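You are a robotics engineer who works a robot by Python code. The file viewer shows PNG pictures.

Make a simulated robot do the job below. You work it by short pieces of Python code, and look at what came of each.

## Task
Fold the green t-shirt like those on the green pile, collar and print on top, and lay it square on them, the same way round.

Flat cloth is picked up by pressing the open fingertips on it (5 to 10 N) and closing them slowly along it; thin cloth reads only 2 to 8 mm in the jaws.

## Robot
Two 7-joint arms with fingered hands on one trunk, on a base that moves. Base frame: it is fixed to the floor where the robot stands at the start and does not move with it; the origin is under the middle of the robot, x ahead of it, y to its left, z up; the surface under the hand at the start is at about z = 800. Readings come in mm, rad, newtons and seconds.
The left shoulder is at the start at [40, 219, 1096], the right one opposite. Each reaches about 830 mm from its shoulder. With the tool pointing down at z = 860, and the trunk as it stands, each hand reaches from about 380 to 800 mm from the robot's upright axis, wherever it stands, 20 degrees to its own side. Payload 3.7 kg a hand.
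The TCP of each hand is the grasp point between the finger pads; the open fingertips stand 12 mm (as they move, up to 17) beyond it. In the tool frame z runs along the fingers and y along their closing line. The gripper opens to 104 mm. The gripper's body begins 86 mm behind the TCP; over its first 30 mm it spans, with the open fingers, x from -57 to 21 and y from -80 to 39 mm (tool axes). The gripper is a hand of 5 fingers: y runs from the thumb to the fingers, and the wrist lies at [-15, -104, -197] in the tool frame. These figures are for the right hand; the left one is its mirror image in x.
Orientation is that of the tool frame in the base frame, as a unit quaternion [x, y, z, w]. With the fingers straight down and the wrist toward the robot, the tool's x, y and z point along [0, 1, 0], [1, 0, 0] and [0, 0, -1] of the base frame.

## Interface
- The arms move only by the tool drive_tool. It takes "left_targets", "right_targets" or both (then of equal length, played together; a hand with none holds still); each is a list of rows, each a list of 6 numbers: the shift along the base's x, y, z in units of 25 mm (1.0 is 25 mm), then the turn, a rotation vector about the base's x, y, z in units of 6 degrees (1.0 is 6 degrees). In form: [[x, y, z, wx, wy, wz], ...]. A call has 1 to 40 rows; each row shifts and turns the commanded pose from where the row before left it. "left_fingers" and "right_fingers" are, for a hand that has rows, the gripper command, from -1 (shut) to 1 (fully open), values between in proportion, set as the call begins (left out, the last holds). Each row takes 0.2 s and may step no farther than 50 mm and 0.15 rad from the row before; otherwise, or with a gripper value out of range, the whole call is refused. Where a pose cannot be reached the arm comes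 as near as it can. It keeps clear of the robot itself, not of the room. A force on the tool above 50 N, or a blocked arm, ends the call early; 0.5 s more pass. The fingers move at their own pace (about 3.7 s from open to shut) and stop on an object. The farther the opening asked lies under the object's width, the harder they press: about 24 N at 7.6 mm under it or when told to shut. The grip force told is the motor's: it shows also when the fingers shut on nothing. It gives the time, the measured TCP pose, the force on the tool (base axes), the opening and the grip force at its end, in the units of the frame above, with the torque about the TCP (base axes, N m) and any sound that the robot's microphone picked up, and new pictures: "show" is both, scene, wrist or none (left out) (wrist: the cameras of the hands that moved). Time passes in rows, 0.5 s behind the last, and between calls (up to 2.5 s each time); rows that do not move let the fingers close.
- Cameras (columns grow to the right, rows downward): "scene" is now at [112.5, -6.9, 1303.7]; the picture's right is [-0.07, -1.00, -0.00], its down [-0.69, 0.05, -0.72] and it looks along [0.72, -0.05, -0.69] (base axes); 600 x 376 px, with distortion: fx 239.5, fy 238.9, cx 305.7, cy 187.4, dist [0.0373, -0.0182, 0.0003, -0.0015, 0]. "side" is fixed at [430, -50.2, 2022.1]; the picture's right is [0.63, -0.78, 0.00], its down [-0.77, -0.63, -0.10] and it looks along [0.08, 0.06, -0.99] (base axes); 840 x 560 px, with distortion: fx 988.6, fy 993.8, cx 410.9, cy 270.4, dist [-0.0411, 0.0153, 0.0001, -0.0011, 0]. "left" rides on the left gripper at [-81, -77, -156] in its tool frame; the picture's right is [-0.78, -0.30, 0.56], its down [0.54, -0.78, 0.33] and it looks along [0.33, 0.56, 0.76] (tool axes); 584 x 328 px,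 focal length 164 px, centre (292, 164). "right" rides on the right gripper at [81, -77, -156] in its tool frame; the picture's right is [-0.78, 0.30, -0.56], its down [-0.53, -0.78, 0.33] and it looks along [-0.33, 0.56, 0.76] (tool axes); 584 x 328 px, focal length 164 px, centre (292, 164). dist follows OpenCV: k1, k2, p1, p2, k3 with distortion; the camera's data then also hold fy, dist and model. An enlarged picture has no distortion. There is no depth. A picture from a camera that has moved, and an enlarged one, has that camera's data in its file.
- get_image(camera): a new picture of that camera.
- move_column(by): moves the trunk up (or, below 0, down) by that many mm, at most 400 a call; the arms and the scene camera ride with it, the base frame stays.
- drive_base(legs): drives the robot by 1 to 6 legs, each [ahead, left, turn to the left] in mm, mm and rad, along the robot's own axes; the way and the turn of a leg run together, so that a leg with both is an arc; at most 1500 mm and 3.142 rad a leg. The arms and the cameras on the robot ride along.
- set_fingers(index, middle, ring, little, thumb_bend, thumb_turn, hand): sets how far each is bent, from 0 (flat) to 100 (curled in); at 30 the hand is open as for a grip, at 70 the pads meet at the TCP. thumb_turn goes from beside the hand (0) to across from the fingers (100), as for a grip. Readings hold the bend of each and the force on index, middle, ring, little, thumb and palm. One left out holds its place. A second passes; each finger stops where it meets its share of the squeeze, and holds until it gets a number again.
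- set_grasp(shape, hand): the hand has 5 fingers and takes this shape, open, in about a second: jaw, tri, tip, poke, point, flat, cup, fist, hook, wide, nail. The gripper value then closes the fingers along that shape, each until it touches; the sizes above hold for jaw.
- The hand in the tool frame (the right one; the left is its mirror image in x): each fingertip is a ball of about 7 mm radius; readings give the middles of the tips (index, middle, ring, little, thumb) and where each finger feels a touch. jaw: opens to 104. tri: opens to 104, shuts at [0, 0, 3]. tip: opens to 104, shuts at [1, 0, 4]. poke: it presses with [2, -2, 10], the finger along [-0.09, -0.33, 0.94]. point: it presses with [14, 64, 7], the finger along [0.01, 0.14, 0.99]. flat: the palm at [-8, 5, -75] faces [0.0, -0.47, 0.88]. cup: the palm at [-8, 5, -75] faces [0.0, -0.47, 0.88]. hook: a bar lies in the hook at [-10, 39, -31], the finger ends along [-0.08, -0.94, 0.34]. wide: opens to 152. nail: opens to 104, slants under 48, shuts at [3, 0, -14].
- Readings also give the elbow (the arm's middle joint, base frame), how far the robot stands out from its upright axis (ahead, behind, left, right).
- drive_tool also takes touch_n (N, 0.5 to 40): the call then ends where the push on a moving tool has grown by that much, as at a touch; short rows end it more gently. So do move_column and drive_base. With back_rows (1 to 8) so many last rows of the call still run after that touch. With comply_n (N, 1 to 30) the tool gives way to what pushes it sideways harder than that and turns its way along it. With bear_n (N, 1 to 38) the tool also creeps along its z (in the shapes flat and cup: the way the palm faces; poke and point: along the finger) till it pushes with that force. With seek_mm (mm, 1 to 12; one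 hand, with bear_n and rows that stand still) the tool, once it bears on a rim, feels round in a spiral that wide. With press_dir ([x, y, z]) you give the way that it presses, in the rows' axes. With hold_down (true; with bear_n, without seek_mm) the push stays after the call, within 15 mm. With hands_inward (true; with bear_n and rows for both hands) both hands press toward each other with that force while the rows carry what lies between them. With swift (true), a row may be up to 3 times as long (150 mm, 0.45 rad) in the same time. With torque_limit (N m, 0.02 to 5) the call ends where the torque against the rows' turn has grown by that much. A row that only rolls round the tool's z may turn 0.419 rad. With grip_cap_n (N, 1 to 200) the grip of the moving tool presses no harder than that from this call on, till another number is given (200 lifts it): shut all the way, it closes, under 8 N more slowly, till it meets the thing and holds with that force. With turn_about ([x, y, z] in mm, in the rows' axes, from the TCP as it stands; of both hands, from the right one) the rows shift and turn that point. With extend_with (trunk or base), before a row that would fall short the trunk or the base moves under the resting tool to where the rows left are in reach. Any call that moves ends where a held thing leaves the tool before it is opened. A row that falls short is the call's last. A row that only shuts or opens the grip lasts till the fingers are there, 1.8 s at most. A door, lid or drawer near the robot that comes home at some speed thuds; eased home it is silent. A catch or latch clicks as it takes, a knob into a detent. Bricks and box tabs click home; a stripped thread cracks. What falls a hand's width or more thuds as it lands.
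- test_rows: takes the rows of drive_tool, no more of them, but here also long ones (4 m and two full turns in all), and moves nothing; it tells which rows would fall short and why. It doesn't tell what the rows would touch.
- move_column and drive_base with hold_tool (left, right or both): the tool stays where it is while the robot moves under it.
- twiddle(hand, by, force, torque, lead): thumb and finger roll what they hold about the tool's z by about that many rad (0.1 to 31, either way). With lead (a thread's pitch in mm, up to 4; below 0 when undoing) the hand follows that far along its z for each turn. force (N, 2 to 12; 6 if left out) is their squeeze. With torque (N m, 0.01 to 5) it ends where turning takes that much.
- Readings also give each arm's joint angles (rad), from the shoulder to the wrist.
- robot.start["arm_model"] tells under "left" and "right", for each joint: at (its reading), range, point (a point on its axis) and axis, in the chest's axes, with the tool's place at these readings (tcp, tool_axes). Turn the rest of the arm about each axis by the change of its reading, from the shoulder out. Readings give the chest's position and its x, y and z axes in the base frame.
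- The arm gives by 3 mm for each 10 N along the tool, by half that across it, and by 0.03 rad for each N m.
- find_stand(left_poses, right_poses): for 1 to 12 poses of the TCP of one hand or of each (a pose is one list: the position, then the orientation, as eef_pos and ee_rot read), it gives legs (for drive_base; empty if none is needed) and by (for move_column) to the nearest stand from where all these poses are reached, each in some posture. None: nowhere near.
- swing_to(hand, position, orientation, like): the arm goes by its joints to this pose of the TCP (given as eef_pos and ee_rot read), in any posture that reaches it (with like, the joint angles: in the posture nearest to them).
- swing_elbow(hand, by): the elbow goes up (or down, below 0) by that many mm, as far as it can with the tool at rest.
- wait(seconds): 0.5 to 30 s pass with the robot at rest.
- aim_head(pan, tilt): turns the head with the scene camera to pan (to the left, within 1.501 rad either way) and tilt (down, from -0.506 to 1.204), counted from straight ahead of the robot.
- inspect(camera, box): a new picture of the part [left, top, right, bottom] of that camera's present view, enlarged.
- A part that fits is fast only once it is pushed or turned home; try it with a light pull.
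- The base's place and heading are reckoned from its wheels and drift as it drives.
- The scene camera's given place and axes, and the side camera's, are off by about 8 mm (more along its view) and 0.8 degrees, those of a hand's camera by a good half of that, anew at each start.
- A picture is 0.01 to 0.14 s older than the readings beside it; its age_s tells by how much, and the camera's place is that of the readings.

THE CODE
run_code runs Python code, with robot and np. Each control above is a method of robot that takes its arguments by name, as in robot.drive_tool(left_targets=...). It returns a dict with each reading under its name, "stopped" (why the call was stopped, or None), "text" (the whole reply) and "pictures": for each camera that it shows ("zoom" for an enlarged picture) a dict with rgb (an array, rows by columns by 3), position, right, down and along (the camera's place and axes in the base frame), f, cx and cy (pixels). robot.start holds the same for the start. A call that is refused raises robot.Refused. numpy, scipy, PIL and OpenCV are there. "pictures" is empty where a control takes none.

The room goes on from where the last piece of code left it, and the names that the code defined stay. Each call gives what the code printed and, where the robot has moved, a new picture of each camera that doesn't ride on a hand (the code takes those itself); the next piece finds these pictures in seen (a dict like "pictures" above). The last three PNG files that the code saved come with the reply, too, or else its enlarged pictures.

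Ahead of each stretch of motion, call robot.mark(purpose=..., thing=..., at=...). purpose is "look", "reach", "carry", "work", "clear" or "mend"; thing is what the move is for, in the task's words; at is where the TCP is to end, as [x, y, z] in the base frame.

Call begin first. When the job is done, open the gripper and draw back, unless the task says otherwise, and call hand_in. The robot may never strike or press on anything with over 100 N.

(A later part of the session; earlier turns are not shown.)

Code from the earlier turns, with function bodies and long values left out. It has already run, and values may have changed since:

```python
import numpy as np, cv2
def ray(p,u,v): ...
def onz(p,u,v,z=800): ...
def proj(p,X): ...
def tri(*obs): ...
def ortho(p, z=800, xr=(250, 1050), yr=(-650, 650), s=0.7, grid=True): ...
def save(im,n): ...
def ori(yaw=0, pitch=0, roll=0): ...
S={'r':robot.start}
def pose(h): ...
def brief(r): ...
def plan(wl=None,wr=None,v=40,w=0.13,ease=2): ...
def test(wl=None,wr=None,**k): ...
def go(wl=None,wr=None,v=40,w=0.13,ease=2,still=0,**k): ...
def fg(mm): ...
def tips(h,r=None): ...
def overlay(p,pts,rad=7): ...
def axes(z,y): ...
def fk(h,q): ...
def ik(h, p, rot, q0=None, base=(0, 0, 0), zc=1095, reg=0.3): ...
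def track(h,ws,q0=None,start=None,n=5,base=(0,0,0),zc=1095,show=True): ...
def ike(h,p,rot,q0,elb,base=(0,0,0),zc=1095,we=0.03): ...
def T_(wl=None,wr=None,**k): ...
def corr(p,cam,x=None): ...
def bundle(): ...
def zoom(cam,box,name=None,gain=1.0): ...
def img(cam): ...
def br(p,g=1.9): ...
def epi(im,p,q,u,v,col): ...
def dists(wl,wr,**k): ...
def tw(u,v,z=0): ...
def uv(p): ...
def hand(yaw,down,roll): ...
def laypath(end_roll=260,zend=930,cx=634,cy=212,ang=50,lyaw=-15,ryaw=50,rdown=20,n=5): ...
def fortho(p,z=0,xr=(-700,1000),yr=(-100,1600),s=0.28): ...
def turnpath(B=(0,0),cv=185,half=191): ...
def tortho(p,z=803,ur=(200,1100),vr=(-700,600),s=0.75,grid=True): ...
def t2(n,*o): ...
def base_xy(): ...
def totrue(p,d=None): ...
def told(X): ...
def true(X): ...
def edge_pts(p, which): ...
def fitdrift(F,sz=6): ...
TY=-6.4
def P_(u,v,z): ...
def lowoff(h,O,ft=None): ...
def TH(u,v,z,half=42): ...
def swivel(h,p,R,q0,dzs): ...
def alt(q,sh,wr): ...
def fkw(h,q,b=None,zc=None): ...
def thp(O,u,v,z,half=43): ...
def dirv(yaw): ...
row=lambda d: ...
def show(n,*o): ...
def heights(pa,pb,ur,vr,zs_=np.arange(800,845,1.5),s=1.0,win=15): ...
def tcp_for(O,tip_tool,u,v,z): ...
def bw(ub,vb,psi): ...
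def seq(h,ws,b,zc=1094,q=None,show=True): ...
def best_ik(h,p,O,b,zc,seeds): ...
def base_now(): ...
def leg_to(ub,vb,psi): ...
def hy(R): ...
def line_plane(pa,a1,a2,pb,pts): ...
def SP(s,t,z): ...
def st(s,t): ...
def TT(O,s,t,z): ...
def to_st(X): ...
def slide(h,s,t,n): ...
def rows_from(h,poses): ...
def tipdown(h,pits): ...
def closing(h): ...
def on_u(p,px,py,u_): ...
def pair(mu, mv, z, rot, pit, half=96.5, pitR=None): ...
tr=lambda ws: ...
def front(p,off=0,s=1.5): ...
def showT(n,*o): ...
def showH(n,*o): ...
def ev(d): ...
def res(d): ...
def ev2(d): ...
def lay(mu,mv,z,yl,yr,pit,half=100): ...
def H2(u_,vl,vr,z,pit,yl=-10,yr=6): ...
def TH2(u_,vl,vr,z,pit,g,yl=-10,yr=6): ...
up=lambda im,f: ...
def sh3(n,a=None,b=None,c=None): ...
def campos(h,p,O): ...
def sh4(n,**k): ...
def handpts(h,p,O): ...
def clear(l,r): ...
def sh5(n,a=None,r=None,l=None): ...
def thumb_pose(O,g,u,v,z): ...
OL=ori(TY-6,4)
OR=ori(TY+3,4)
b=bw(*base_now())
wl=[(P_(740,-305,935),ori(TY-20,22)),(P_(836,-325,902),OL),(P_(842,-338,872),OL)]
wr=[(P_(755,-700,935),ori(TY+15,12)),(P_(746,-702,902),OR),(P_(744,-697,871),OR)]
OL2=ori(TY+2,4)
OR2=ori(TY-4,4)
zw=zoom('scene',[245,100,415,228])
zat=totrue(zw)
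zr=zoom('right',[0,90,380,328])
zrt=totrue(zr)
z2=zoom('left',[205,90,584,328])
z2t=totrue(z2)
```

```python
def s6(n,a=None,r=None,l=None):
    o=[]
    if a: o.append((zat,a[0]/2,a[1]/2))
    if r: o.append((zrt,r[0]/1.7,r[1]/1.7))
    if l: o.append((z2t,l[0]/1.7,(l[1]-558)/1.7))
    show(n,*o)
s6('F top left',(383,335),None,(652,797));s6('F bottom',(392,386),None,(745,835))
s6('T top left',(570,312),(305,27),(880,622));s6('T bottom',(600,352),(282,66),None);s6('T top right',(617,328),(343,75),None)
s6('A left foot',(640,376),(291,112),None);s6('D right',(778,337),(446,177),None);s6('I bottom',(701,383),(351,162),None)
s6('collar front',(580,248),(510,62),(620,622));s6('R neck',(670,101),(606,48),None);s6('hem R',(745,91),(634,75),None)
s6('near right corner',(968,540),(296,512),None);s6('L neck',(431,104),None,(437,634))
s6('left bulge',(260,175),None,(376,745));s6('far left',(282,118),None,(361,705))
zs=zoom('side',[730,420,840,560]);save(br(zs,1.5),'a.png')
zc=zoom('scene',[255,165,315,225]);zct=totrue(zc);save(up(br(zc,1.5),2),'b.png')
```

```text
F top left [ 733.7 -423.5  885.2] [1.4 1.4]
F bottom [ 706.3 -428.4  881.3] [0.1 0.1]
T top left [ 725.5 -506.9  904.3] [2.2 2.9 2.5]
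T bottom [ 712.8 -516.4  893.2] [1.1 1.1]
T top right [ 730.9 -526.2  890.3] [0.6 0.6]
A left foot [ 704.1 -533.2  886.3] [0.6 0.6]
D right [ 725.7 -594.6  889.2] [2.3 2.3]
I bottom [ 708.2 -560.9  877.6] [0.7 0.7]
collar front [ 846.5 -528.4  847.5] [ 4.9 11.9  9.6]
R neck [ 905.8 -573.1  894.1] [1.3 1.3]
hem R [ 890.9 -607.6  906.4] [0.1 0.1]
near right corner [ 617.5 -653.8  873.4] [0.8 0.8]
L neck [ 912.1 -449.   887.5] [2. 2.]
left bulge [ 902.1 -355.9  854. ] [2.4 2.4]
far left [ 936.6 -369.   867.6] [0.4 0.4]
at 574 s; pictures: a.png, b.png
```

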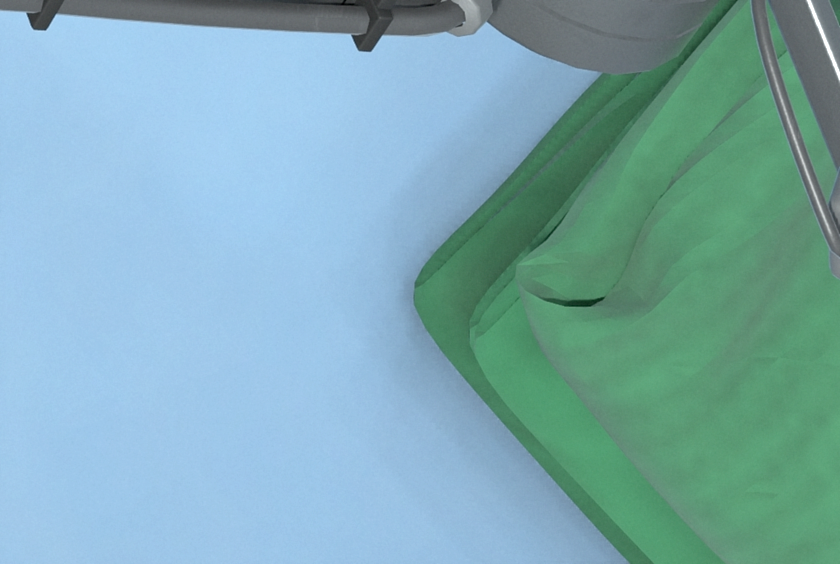

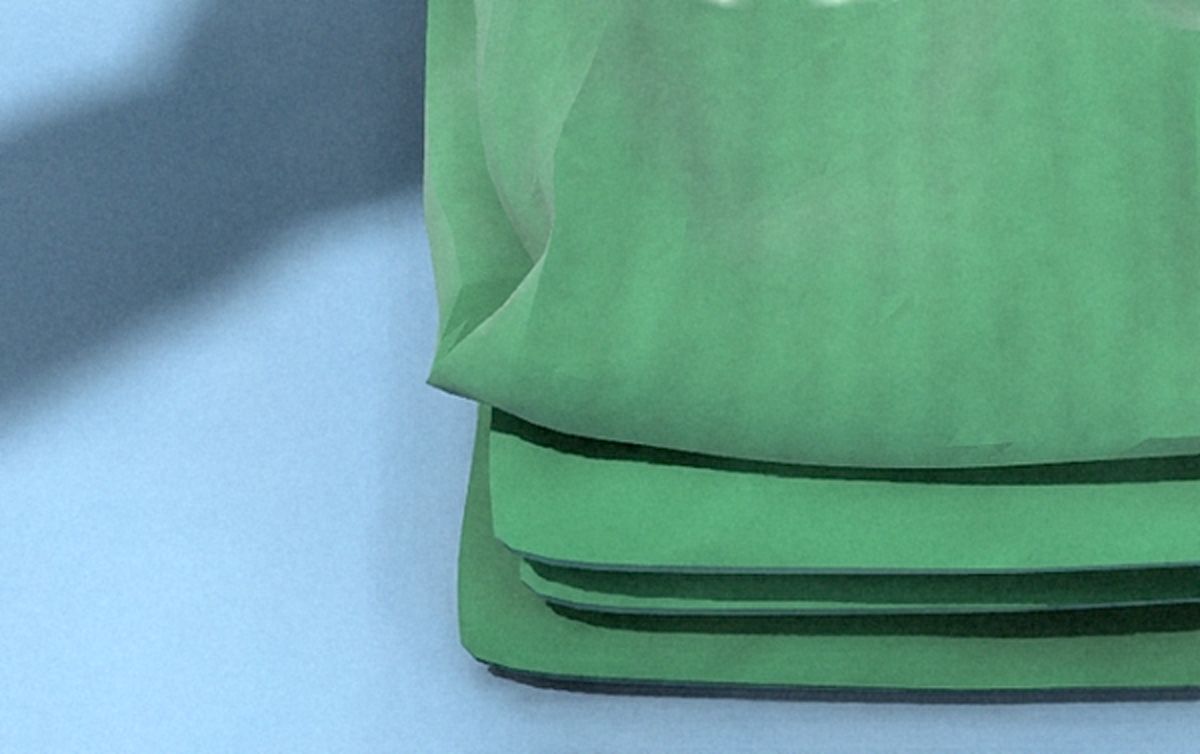

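```python
Op=ori(TY-35,24)
palm=np.array([8,5,-75.])
def palm_pose(O,u,v,z): return (P_(u,v,z)-O.apply(palm),O)
wl=[palm_pose(ori(TY-26,20),720,-370,985),palm_pose(Op,662,-448,945),palm_pose(Op,660,-450,925)]
t=T_(wl+[palm_pose(Op,660,-450,872)],None)
print([uv(true(w[0])).round() for w in wl])
p,O=palm_pose(Op,660,-450,875)
for n,x in (('tip',[11,106,-19]),('cam',[-81,-77,-156]),('wrist',[15,-104,-197]),('body',[15,-80,-100]),('body2',[15,-52,-129])): print(n,uv(true(p+O.apply(x))).round())
print(clear((p,O),pose('right')))
print([k for k in S['r'] if k.startswith('left')])
```

```text
10 10 every row is in reach
[array([ 736., -386.,  913.]), array([ 679., -469.,  874.]), array([ 677., -471.,  854.])]
tip [ 758. -511.  865.]
cam [ 521. -465.  916.]
wrist [ 539. -362.  942.]
body [ 591. -396.  863.]
body2 [ 602. -403.  901.]
(213, (np.int64(11), np.int64(11)))
['left_eef_pos', 'left_ee_rot', 'left_force', 'left_moment', 'left_finger_gap', 'left_grasp_force', 'left_shape', 'left_bend', 'left_finger forces', 'left_fingertips', 'left_joint angles', 'left_elbow', "left joints allow a turn about the tool's z of"]
at 574 s; pictures: scene, side
```

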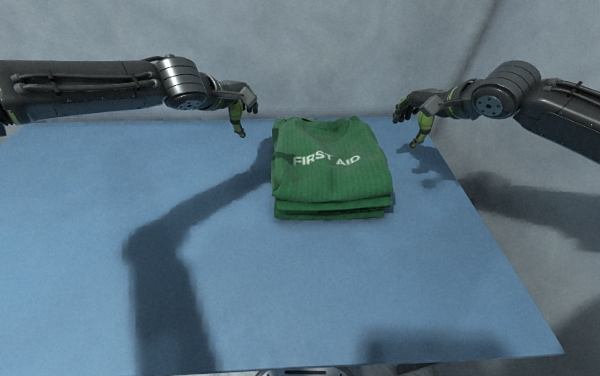

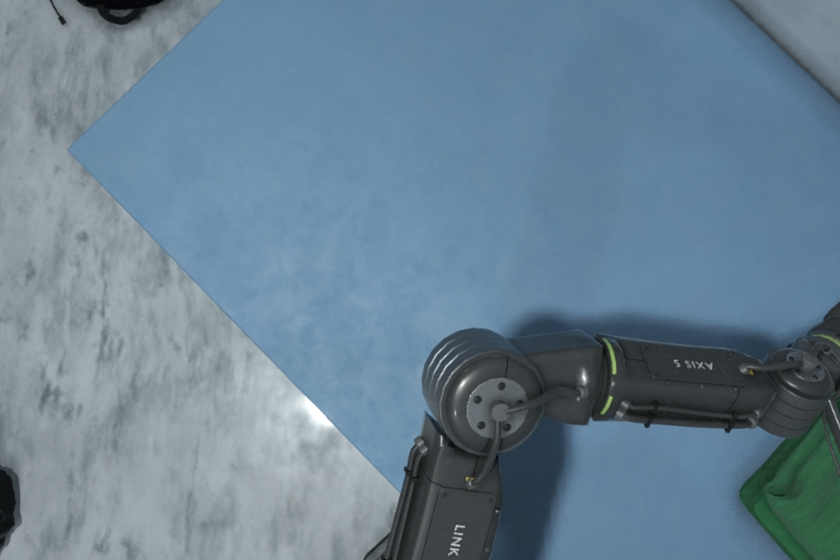

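```python
robot.mark(purpose='reach',thing='top of the folded green t-shirt',at=list(map(float,palm_pose(Op,660,-450,880)[0])))
r=robot.set_grasp(shape='flat',hand='left');brief(r);print(r['left_fingertips'])
go([palm_pose(ori(TY-26,20),720,-375,980),palm_pose(Op,664,-448,940)],None,v=30,still=1)
print([uv(true(x)).round() for x in tips('left')])
zw=zoom('scene',[205,110,405,250]);zr=zoom('right',[0,20,260,260]);z2=img('left')
save(up(br(zw,1.5),2),'a.png');save(up(br(zr,1.6),2),'b.png');save(up(br(z2,1.6),2),'c.png')
```

```text
t 574.4 stopped: None
  left [757.1, -420.7, 949.8] F [-0.6, 0.5, -0.1] gap 95.9 grip 0.0 ff [0.0, 0.1, 0.0, 0.0, 0.1, 0.0]
  right [653.9, -799.6, 949.7] F [-0.2, 0.3, -0.7] gap 62.8 grip 0.0 ff [0.0, 0.0, 0.0, 0.0, 0.0, 0.0]
   stops so far: 1
[[-11.3, 94.0, -23.7], [11.4, 103.1, -16.3], [32.4, 96.2, -21.2], [53.7, 70.9, -32.0], [-46.6, 53.4, -46.3]]
t 576.9 stopped: None
  left [617.1, -562.2, 869.2] F [-0.8, 1.0, 0.4] gap 95.9 grip 0.0 ff [0.0, 0.0, 0.0, 0.1, 0.1, 0.0]
  right [653.7, -800.0, 949.5] F [-0.1, 0.2, -0.7] gap 62.8 grip 0.0 ff [0.0, 0.0, 0.0, 0.0, 0.0, 0.1]
   left joints allow a turn about the tool's z of: [4.014, -2.269] | stops so far: 1
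[array([ 739., -522.,  931.]), array([ 760., -509.,  930.]), array([ 763., -485.,  926.]), array([ 755., -454.,  929.]), array([ 686., -521.,  935.])]
at 577 s; pictures: scene, side, a.png, b.png, c.png
```

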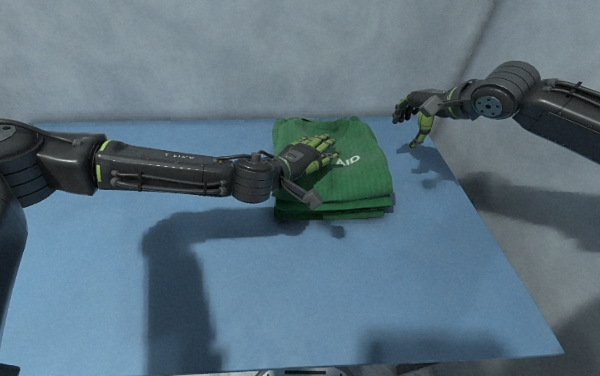

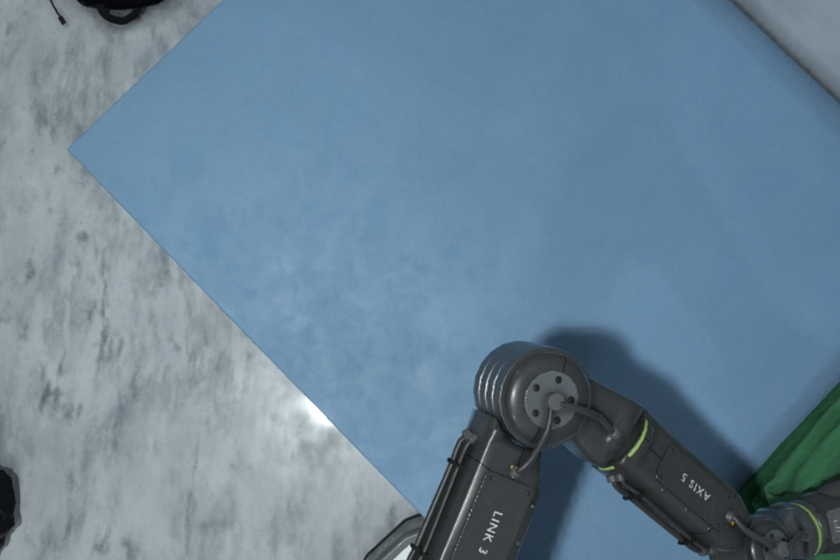

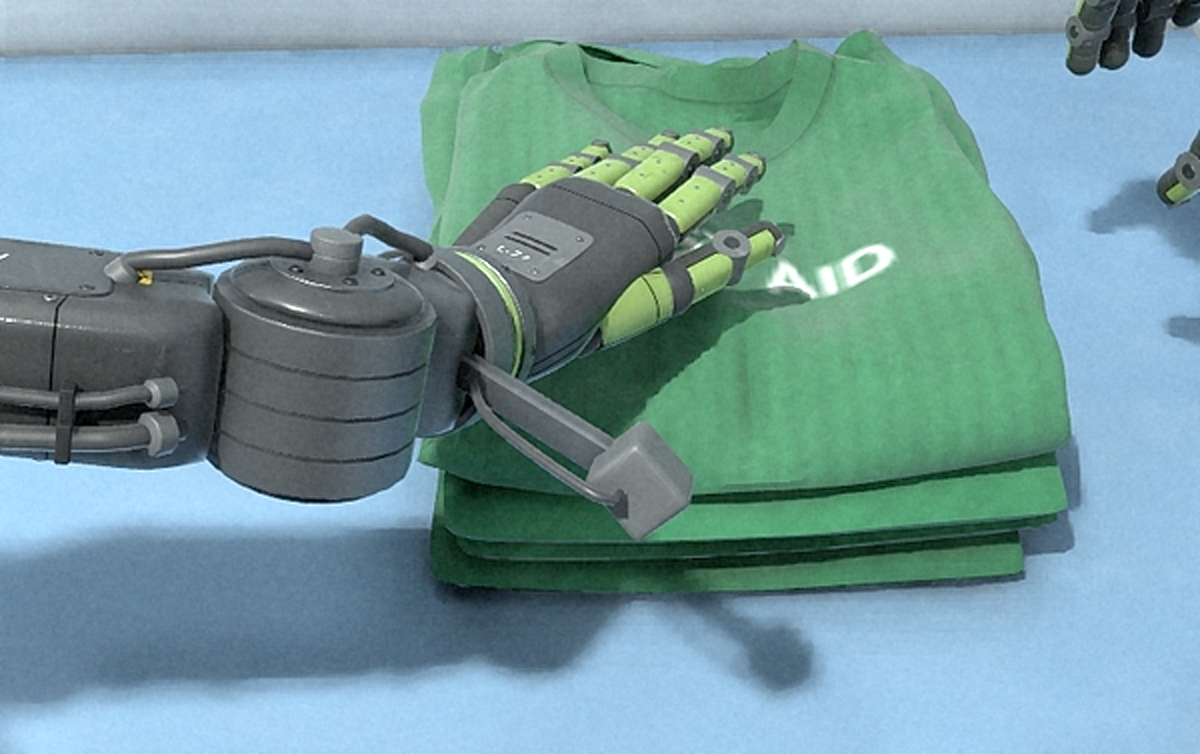

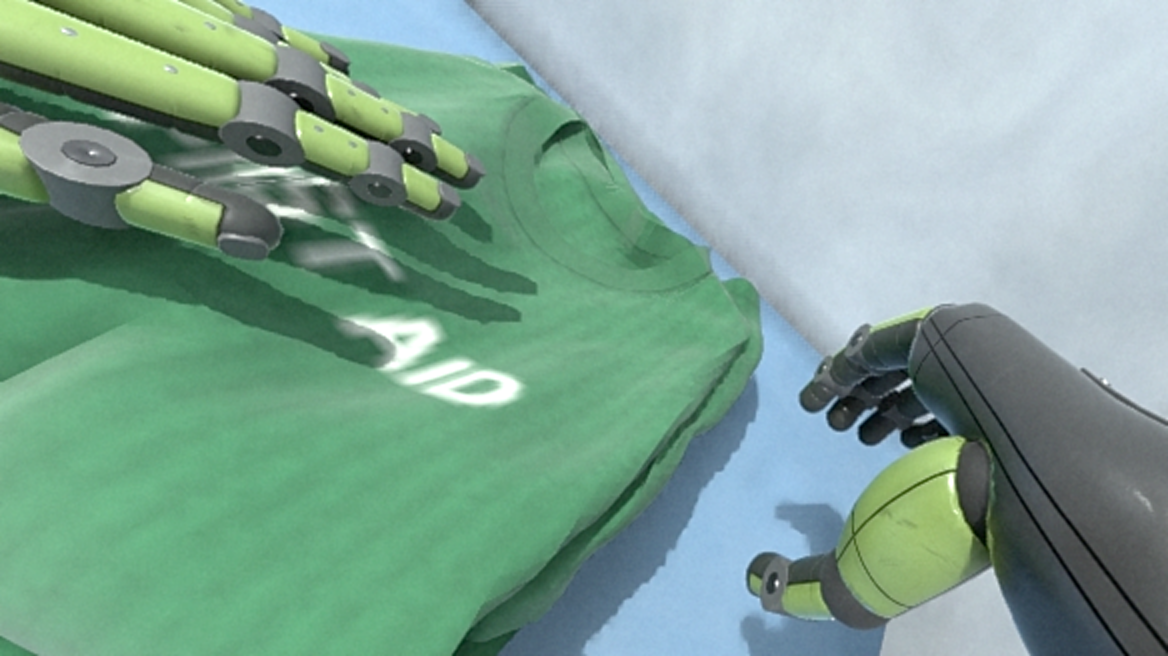

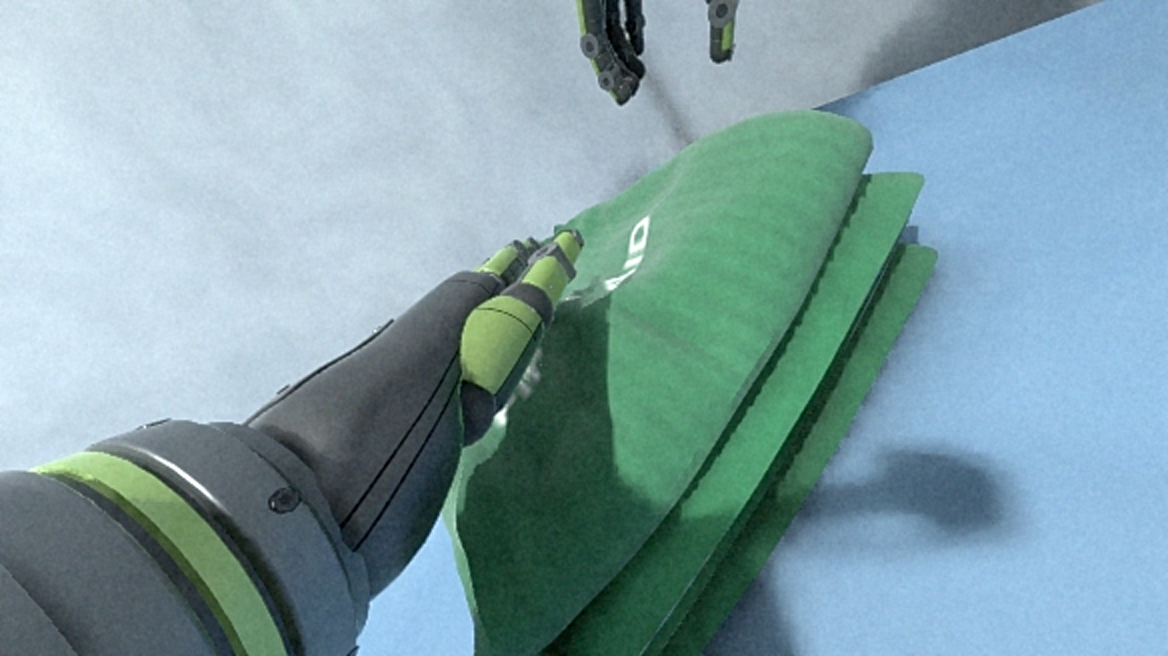

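```python
Op=ori(TY-35,29)
robot.mark(purpose='work',thing='top of the folded green t-shirt, patted flat',at=list(map(float,palm_pose(Op,660,-450,875)[0])))
go([palm_pose(Op,660,-450,915),palm_pose(Op,660,-450,868)],None,v=8,touch_n=6)
p,O=pose('left');pp=uv(true(p+O.apply(palm)));print('palm',pp.round(),[uv(true(x)).round() for x in tips('left')])
zw0=zoom('scene',[205,110,405,250]);save(up(br(zw0,1.5),2),'a.png')
robot.mark(purpose='clear',thing='top of the folded green t-shirt',at=list(map(float,palm_pose(Op,640,-400,970)[0])))
go([palm_pose(Op,pp[0],pp[1],925),palm_pose(ori(TY-35,26),635,-395,965)],None,v=18,still=1)
zw=zoom('scene',[245,100,415,228]);zat=totrue(zw)
zr=zoom('right',[0,90,380,328]);zrt=totrue(zr)
save(np.vstack([up(br(zr,1.7),1.7),up(br(img('left'),1.7),1.7)]),'b.png');save(up(br(zw,1.5),2),'c.png')
```

```text
t 580.2 stopped: stopped in row 10 (left hand): the force on the tool changed by as much as was asked; the commanded pose now lies on the row's line, as far along as the tool got
  left [617.4, -566.7, 815.1] F [-1.2, 0.6, 3.6] gap 95.9 grip 0.0 ff [0.1, 0.0, 0.0, 0.1, 0.0, 0.0]
  right [653.8, -799.9, 949.9] F [0.1, 0.0, -0.5] gap 62.8 grip 0.0 ff [0.0, 0.0, 0.1, 0.0, 0.1, 0.1]
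   left joints allow a turn about the tool's z of: [5.76, -2.269] | stops so far: 1 | stopped in row 10 (left hand): the force on the tool changed by as much as was asked; the commanded pose now lies on the row's line, as far along as the tool got
palm [ 660. -450.  883.] [array([ 735., -524.,  883.]), array([ 757., -511.,  882.]), array([ 762., -488.,  886.]), array([ 752., -456.,  878.]), array([ 682., -522.,  884.])]
t 583.0 stopped: None
  left [598.2, -507.0, 894.6] F [-0.8, 0.6, 0.4] gap 95.9 grip 0.0 ff [0.0, 0.0, 0.1, 0.0, 0.1, 0.1]
  right [653.9, -799.8, 950.0] F [0.1, 0.2, -0.2] gap 62.8 grip 0.1 ff [0.1, 0.0, 0.1, 0.0, 0.0, 0.1]
   left joints allow a turn about the tool's z of: [5.76, -2.094] | stops so far: 1
at 583 s; pictures: scene, side, a.png, b.png, c.png
```

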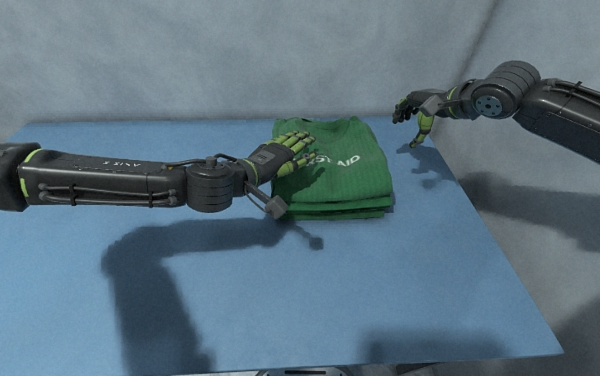

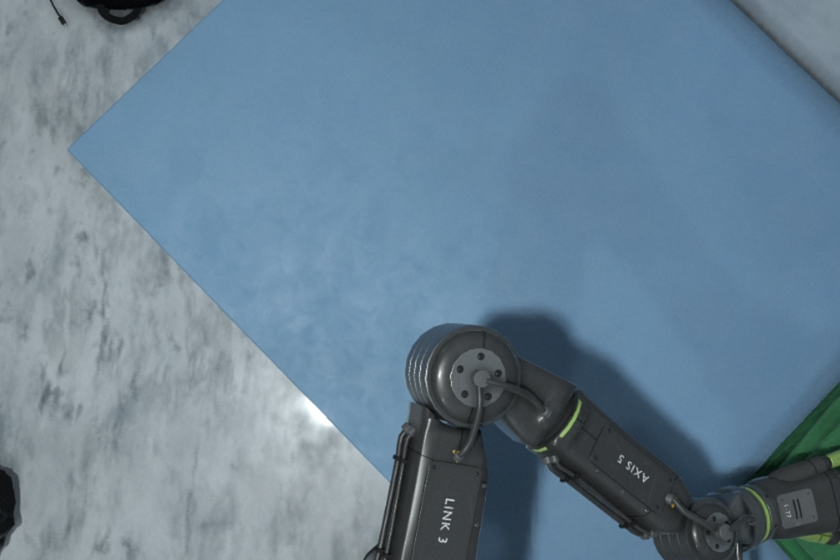

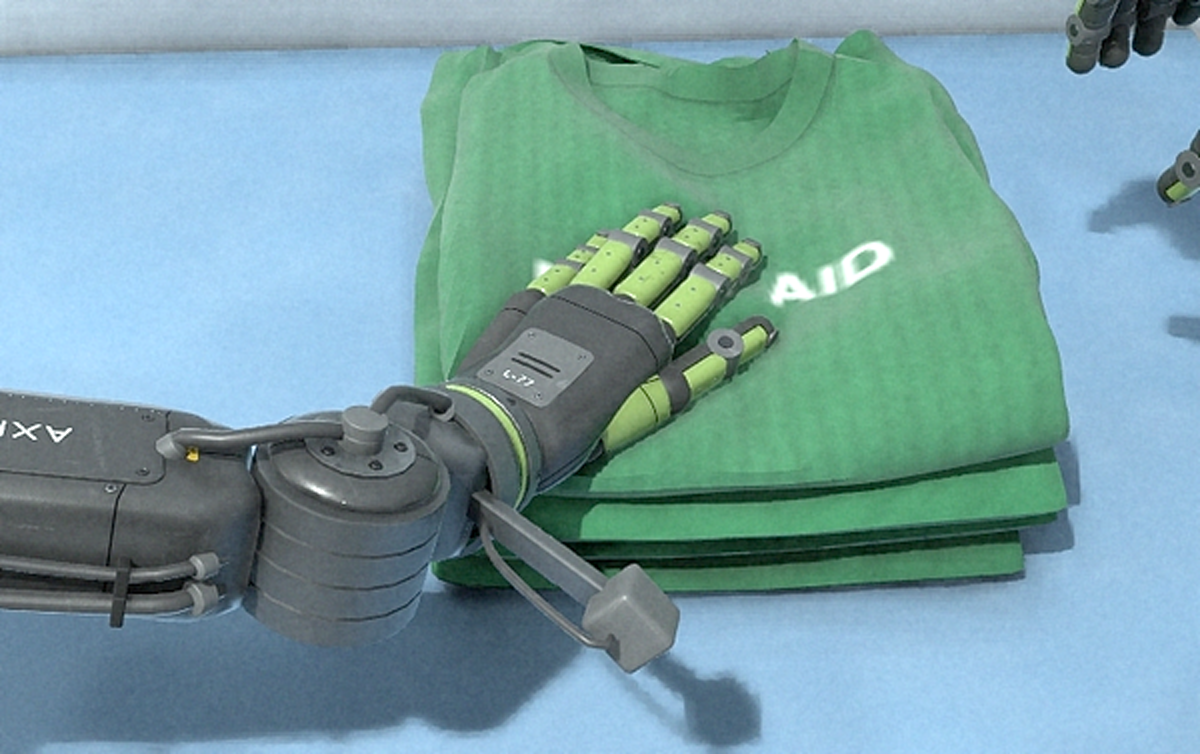

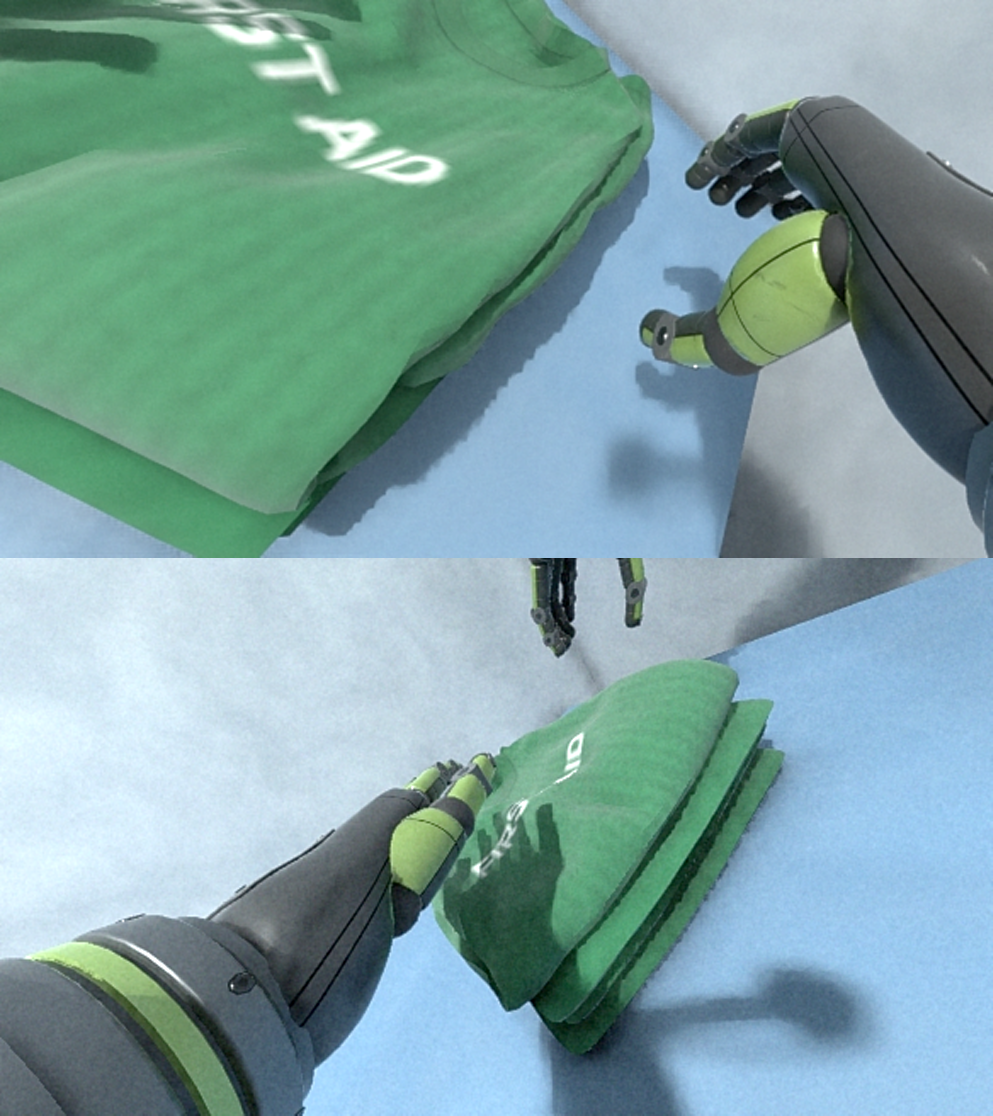

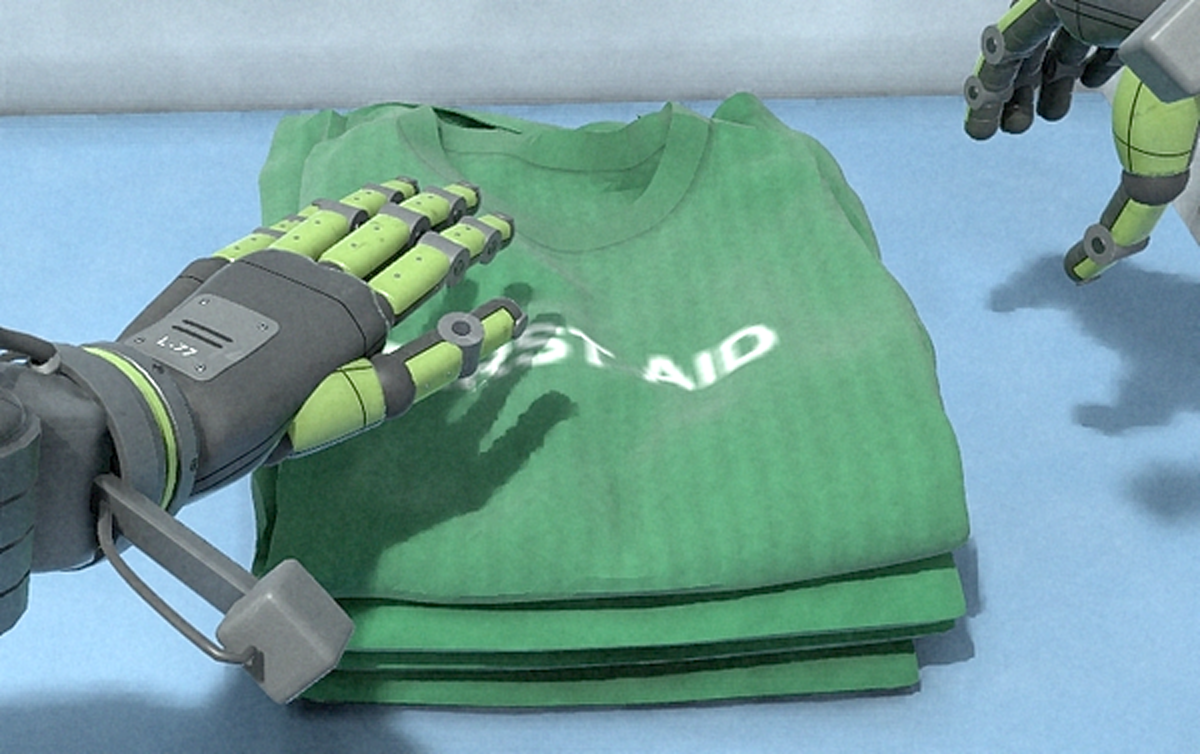

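```python
s6('T top left',(568,327),(301,47),None);s6('T bottom',(597,362),(262,72),None);s6('T top right',(615,353),(338,90),None)
s6('A left foot',(643,378),(298,122),None);s6('D right',(777,335),(447,174),(582,735));s6('I bottom',(701,383),(351,162),None)
zl=zoom('left',[250,40,480,300]);zlt=totrue(zl)
# silhouette of the near-right hump as seen by the low left camera
im=zl['rgb'].astype(int);G=(im[...,1]>im[...,2]+12)&(im[...,1]>im[...,0]+12)
out=br(zl,1.6).copy()
for z,col in ((875,(0,0,255)),(890,(255,255,0)),(905,(255,0,0))):
    for v in (-650,-600):
        pts=np.array([tw(u,v,z) for u in range(600,931,10)]);q=proj(zlt,pts)
        cv2.polylines(out,[q.astype(np.int32)],False,col,1)
save(up(out,2),'a.png')
```

```text
T top left [ 728.7 -505.5  891.4] [1.3 1.3]
T bottom [ 706.5 -515.1  892.5] [0.2 0.2]
T top right [ 729.2 -525.8  878.7] [1.4 1.4]
A left foot [ 705.  -535.7  883.3] [0.4 0.4]
D right [ 822.3 -554.4  775.2] [79.4 24.4 78.2]
I bottom [ 707.9 -560.9  878.3] [0.7 0.7]
at 583 s; pictures: a.png
```

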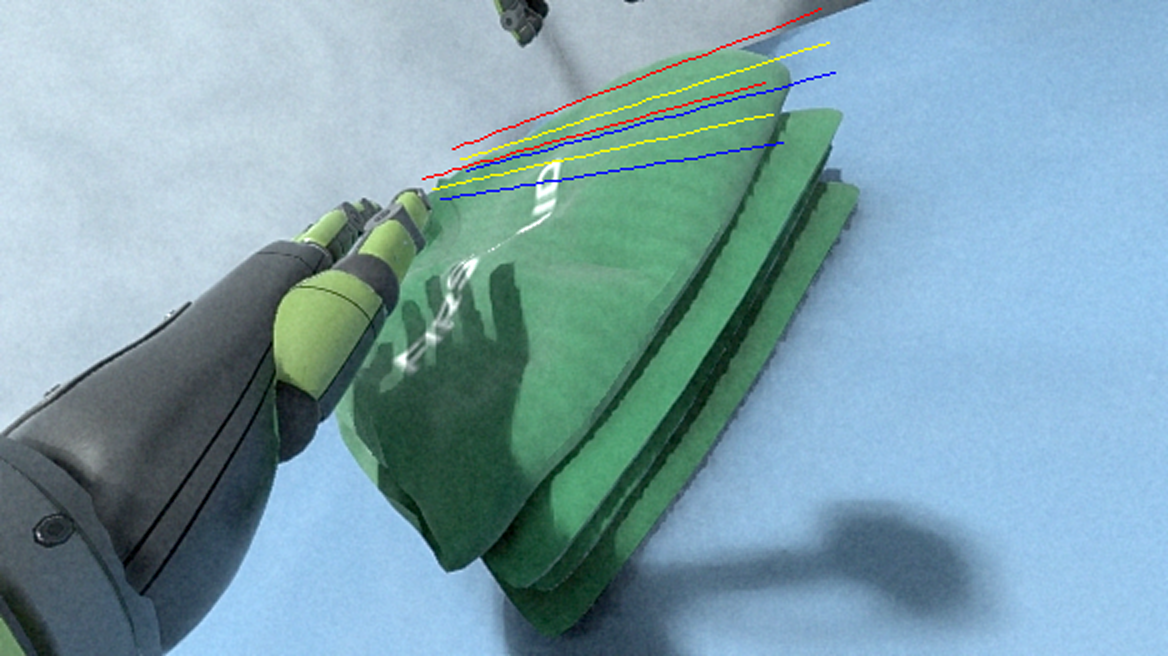

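```python
Op=ori(TY-35,28)
wl=[palm_pose(Op,642,-500,960),palm_pose(Op,652,-582,935)]
t=T_(wl+[palm_pose(Op,652,-582,870)],None);print([clear(w,pose('right')) for w in wl])
for w in wl[-1:]: print(min(np.linalg.norm(w[0]+w[1].apply(x)-y) for x in S['r']['left_fingertips'] for y in tips('right')))
if 'every row' in t['text']:
    robot.mark(purpose='work',thing='near right part of the folded green t-shirt, patted flat',at=list(map(float,palm_pose(Op,652,-582,880)[0])))
    go(wl,[(P_(752,-698,975),ori(TY+14,16)),(P_(755,-695,1010),ori(TY+14,18))],v=30)
    go([palm_pose(Op,652,-582,868)],None,v=8,touch_n=6)
    p,O=pose('left');pp=uv(true(p+O.apply(palm)));print('palm',pp.round(),[uv(true(x)).round() for x in tips('left')])
    zw0=zoom('scene',[245,110,445,250]);save(up(br(zw0,1.5),2),'a.png')
    robot.mark(purpose='clear',thing='green t-shirt',at=list(map(float,palm_pose(Op,590,-330,1000)[0])))
    go([palm_pose(Op,pp[0],pp[1],930),palm_pose(ori(TY-35,26),630,-490,975),palm_pose(ori(TY-35,24),590,-320,1000)],None,v=28,still=1)
    zw=zoom('scene',[245,100,415,228]);zat=totrue(zw)
    zr=zoom('right',[0,90,380,328]);zrt=totrue(zr)
    zl=zoom('left',[250,60,480,300]);zlt=totrue(zl)
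    out=br(zl,1.6).copy()
    for z,col in ((875,(0,0,255)),(890,(255,255,0)),(905,(255,0,0))):
        pts=np.array([tw(u,-650,z) for u in range(600,931,10)]);cv2.polylines(out,[proj(zlt,pts).astype(np.int32)],False,col,1)
    save(np.vstack([up(br(zr,1.7),1.7),up(out,1.7)]),'b.png');save(up(br(zw,1.5),2),'c.png')
```

```text
9 9 every row is in reach
[(128, (np.int64(5), np.int64(11))), (85, (np.int64(3), np.int64(2)))]
55.83867933502883
t 585.2 stopped: None
  left [591.4, -696.4, 866.2] F [-1.2, 0.8, 0.2] gap 95.9 grip 0.1 ff [0.0, 0.1, 0.0, 0.0, 0.0, 0.1]
  right [659.1, -796.9, 1010.4] F [0.4, 0.3, -0.6] gap 62.8 grip 0.0 ff [0.0, 0.1, 0.0, 0.0, 0.1, 0.0]
   left joints allow a turn about the tool's z of: [2.443, -1.92] | right joints allow a turn about the tool's z of: [2.793, -1.745] | stops so far: 1
t 588.3 stopped: stopped in row 10 (left hand): the force on the tool changed by as much as was asked; the commanded pose now lies on the row's line, as far along as the tool got
  left [590.3, -696.2, 815.9] F [-1.0, 0.7, 3.6] gap 95.9 grip 0.0 ff [0.0, 0.0, 0.0, 0.1, 0.1, 0.0]
  right [659.5, -796.7, 1009.8] F [-0.1, 0.3, -0.5] gap 62.8 grip 0.2 ff [0.0, 0.0, 0.0, 0.0, 0.0, 0.1]
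   left joints allow a turn about the tool's z of: [2.443, -1.571] | stops so far: 1 | stopped in row 10 (left hand): the force on the tool changed by as much as was asked; the commanded pose now lies on the row's line, as far along as the tool got
palm [ 651. -582.  884.] [array([ 727., -656.,  883.]), array([ 749., -643.,  883.]), array([ 754., -620.,  883.]), array([ 744., -587.,  882.]), array([ 675., -655.,  885.])]
t 592.2 stopped: None
  left [562.6, -424.1, 928.6] F [-0.6, 0.4, 0.2] gap 95.9 grip 0.1 ff [0.0, 0.0, 0.1, 0.0, 0.0, 0.1]
  right [659.5, -796.4, 1010.2] F [0.1, 0.4, -0.6] gap 62.8 grip 0.0 ff [0.0, 0.1, 0.0, 0.0, 0.0, 0.0]
   left joints allow a turn about the tool's z of: [0.524, -1.92] | stops so far: 1
at 592 s; pictures: scene, side, a.png, b.png, c.png
```

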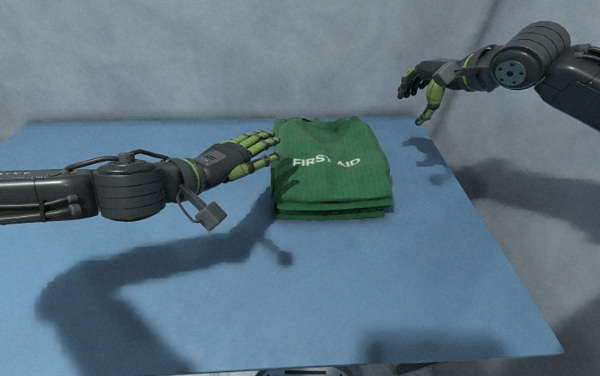

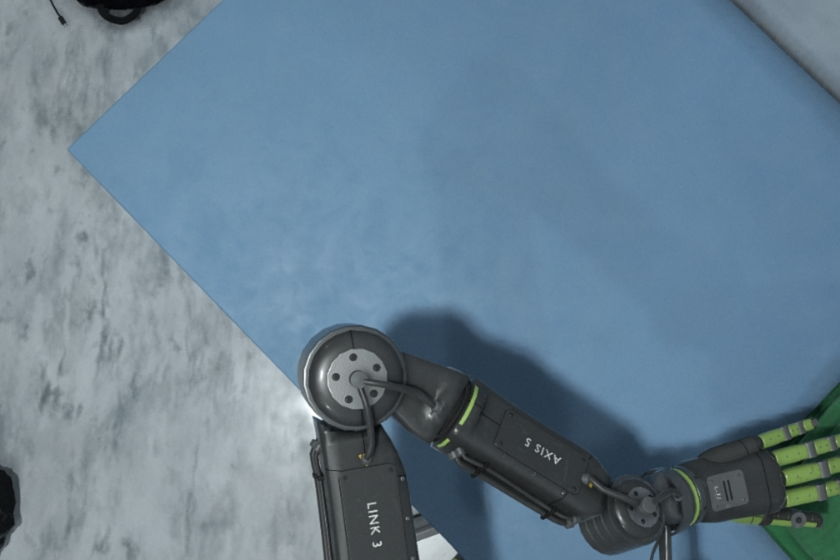

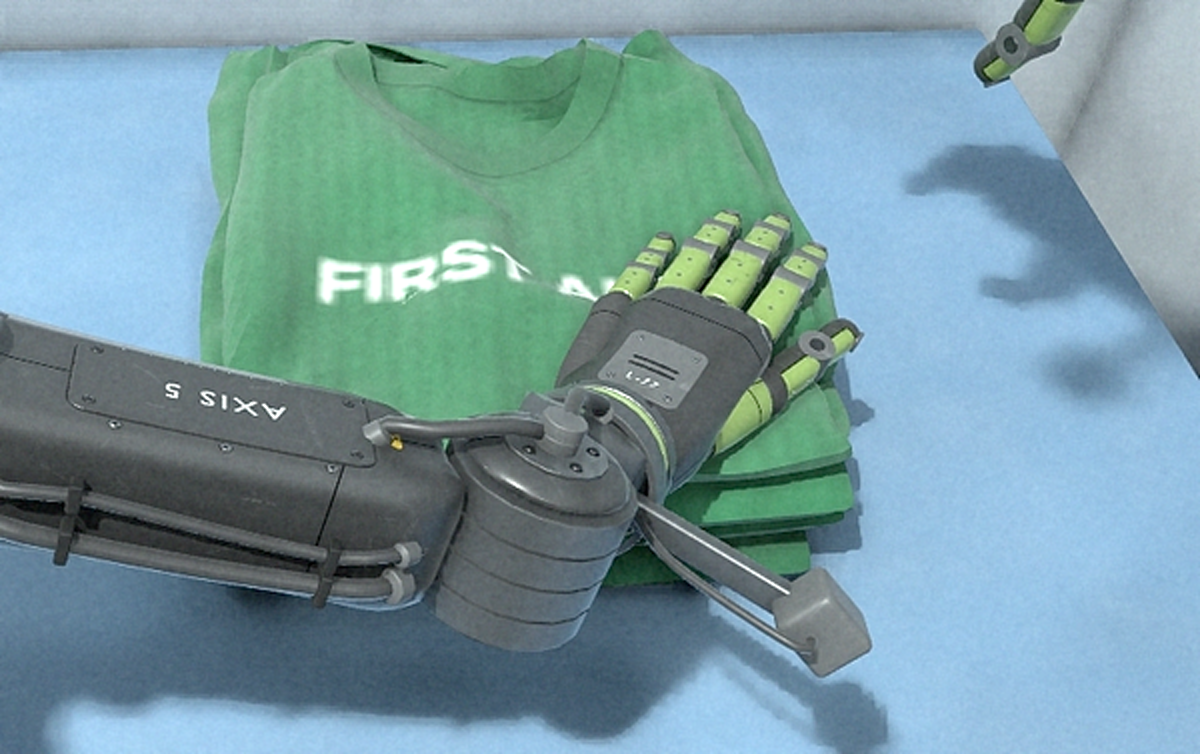

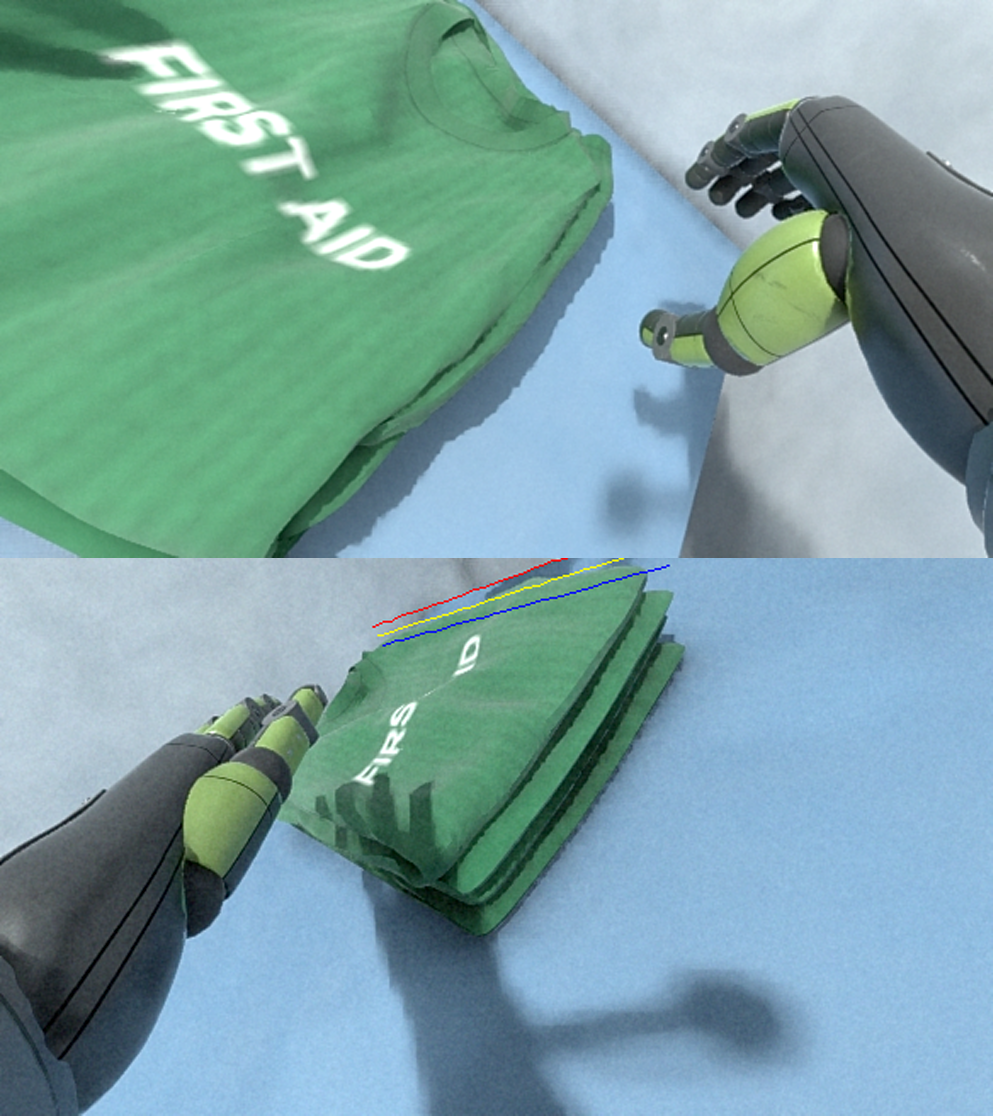

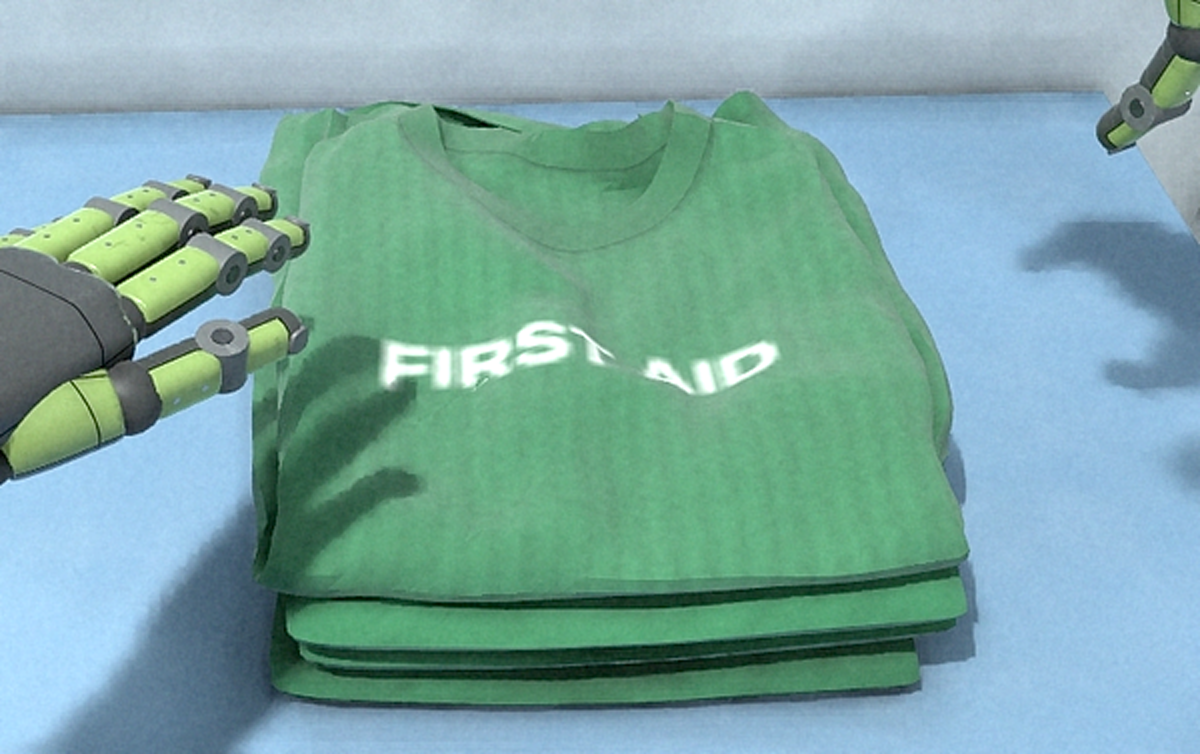

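```python
zr=zoom('right',[0,60,330,328]);zrt=totrue(zr)
A=tortho(zat,875,(560,980),(-710,-330),2);B=tortho(zrt,875,(560,980),(-710,-330),2)
for im in (A,B): cv2.rectangle(im,(int((-330+381)*2),int((980-925)*2)),(int((-330+653)*2),int((980-600)*2)),(255,255,255),1)
save(np.hstack([A,B]),'a.png')
zb=zoom('scene',[315,105,395,165]);zbt=totrue(zb);save(up(br(zb,1.5),2),'b.png')
zr2=zoom('right',[150,130,250,200]);zr2t=totrue(zr2);zl2=zoom('left',[300,90,400,160]);zl2t=totrue(zl2)
save(np.vstack([up(br(zr2,1.6),1.7),up(br(zl2,1.6),1.7)]),'c.png')
```

```text
at 592 s; pictures: a.png, b.png, c.png
```

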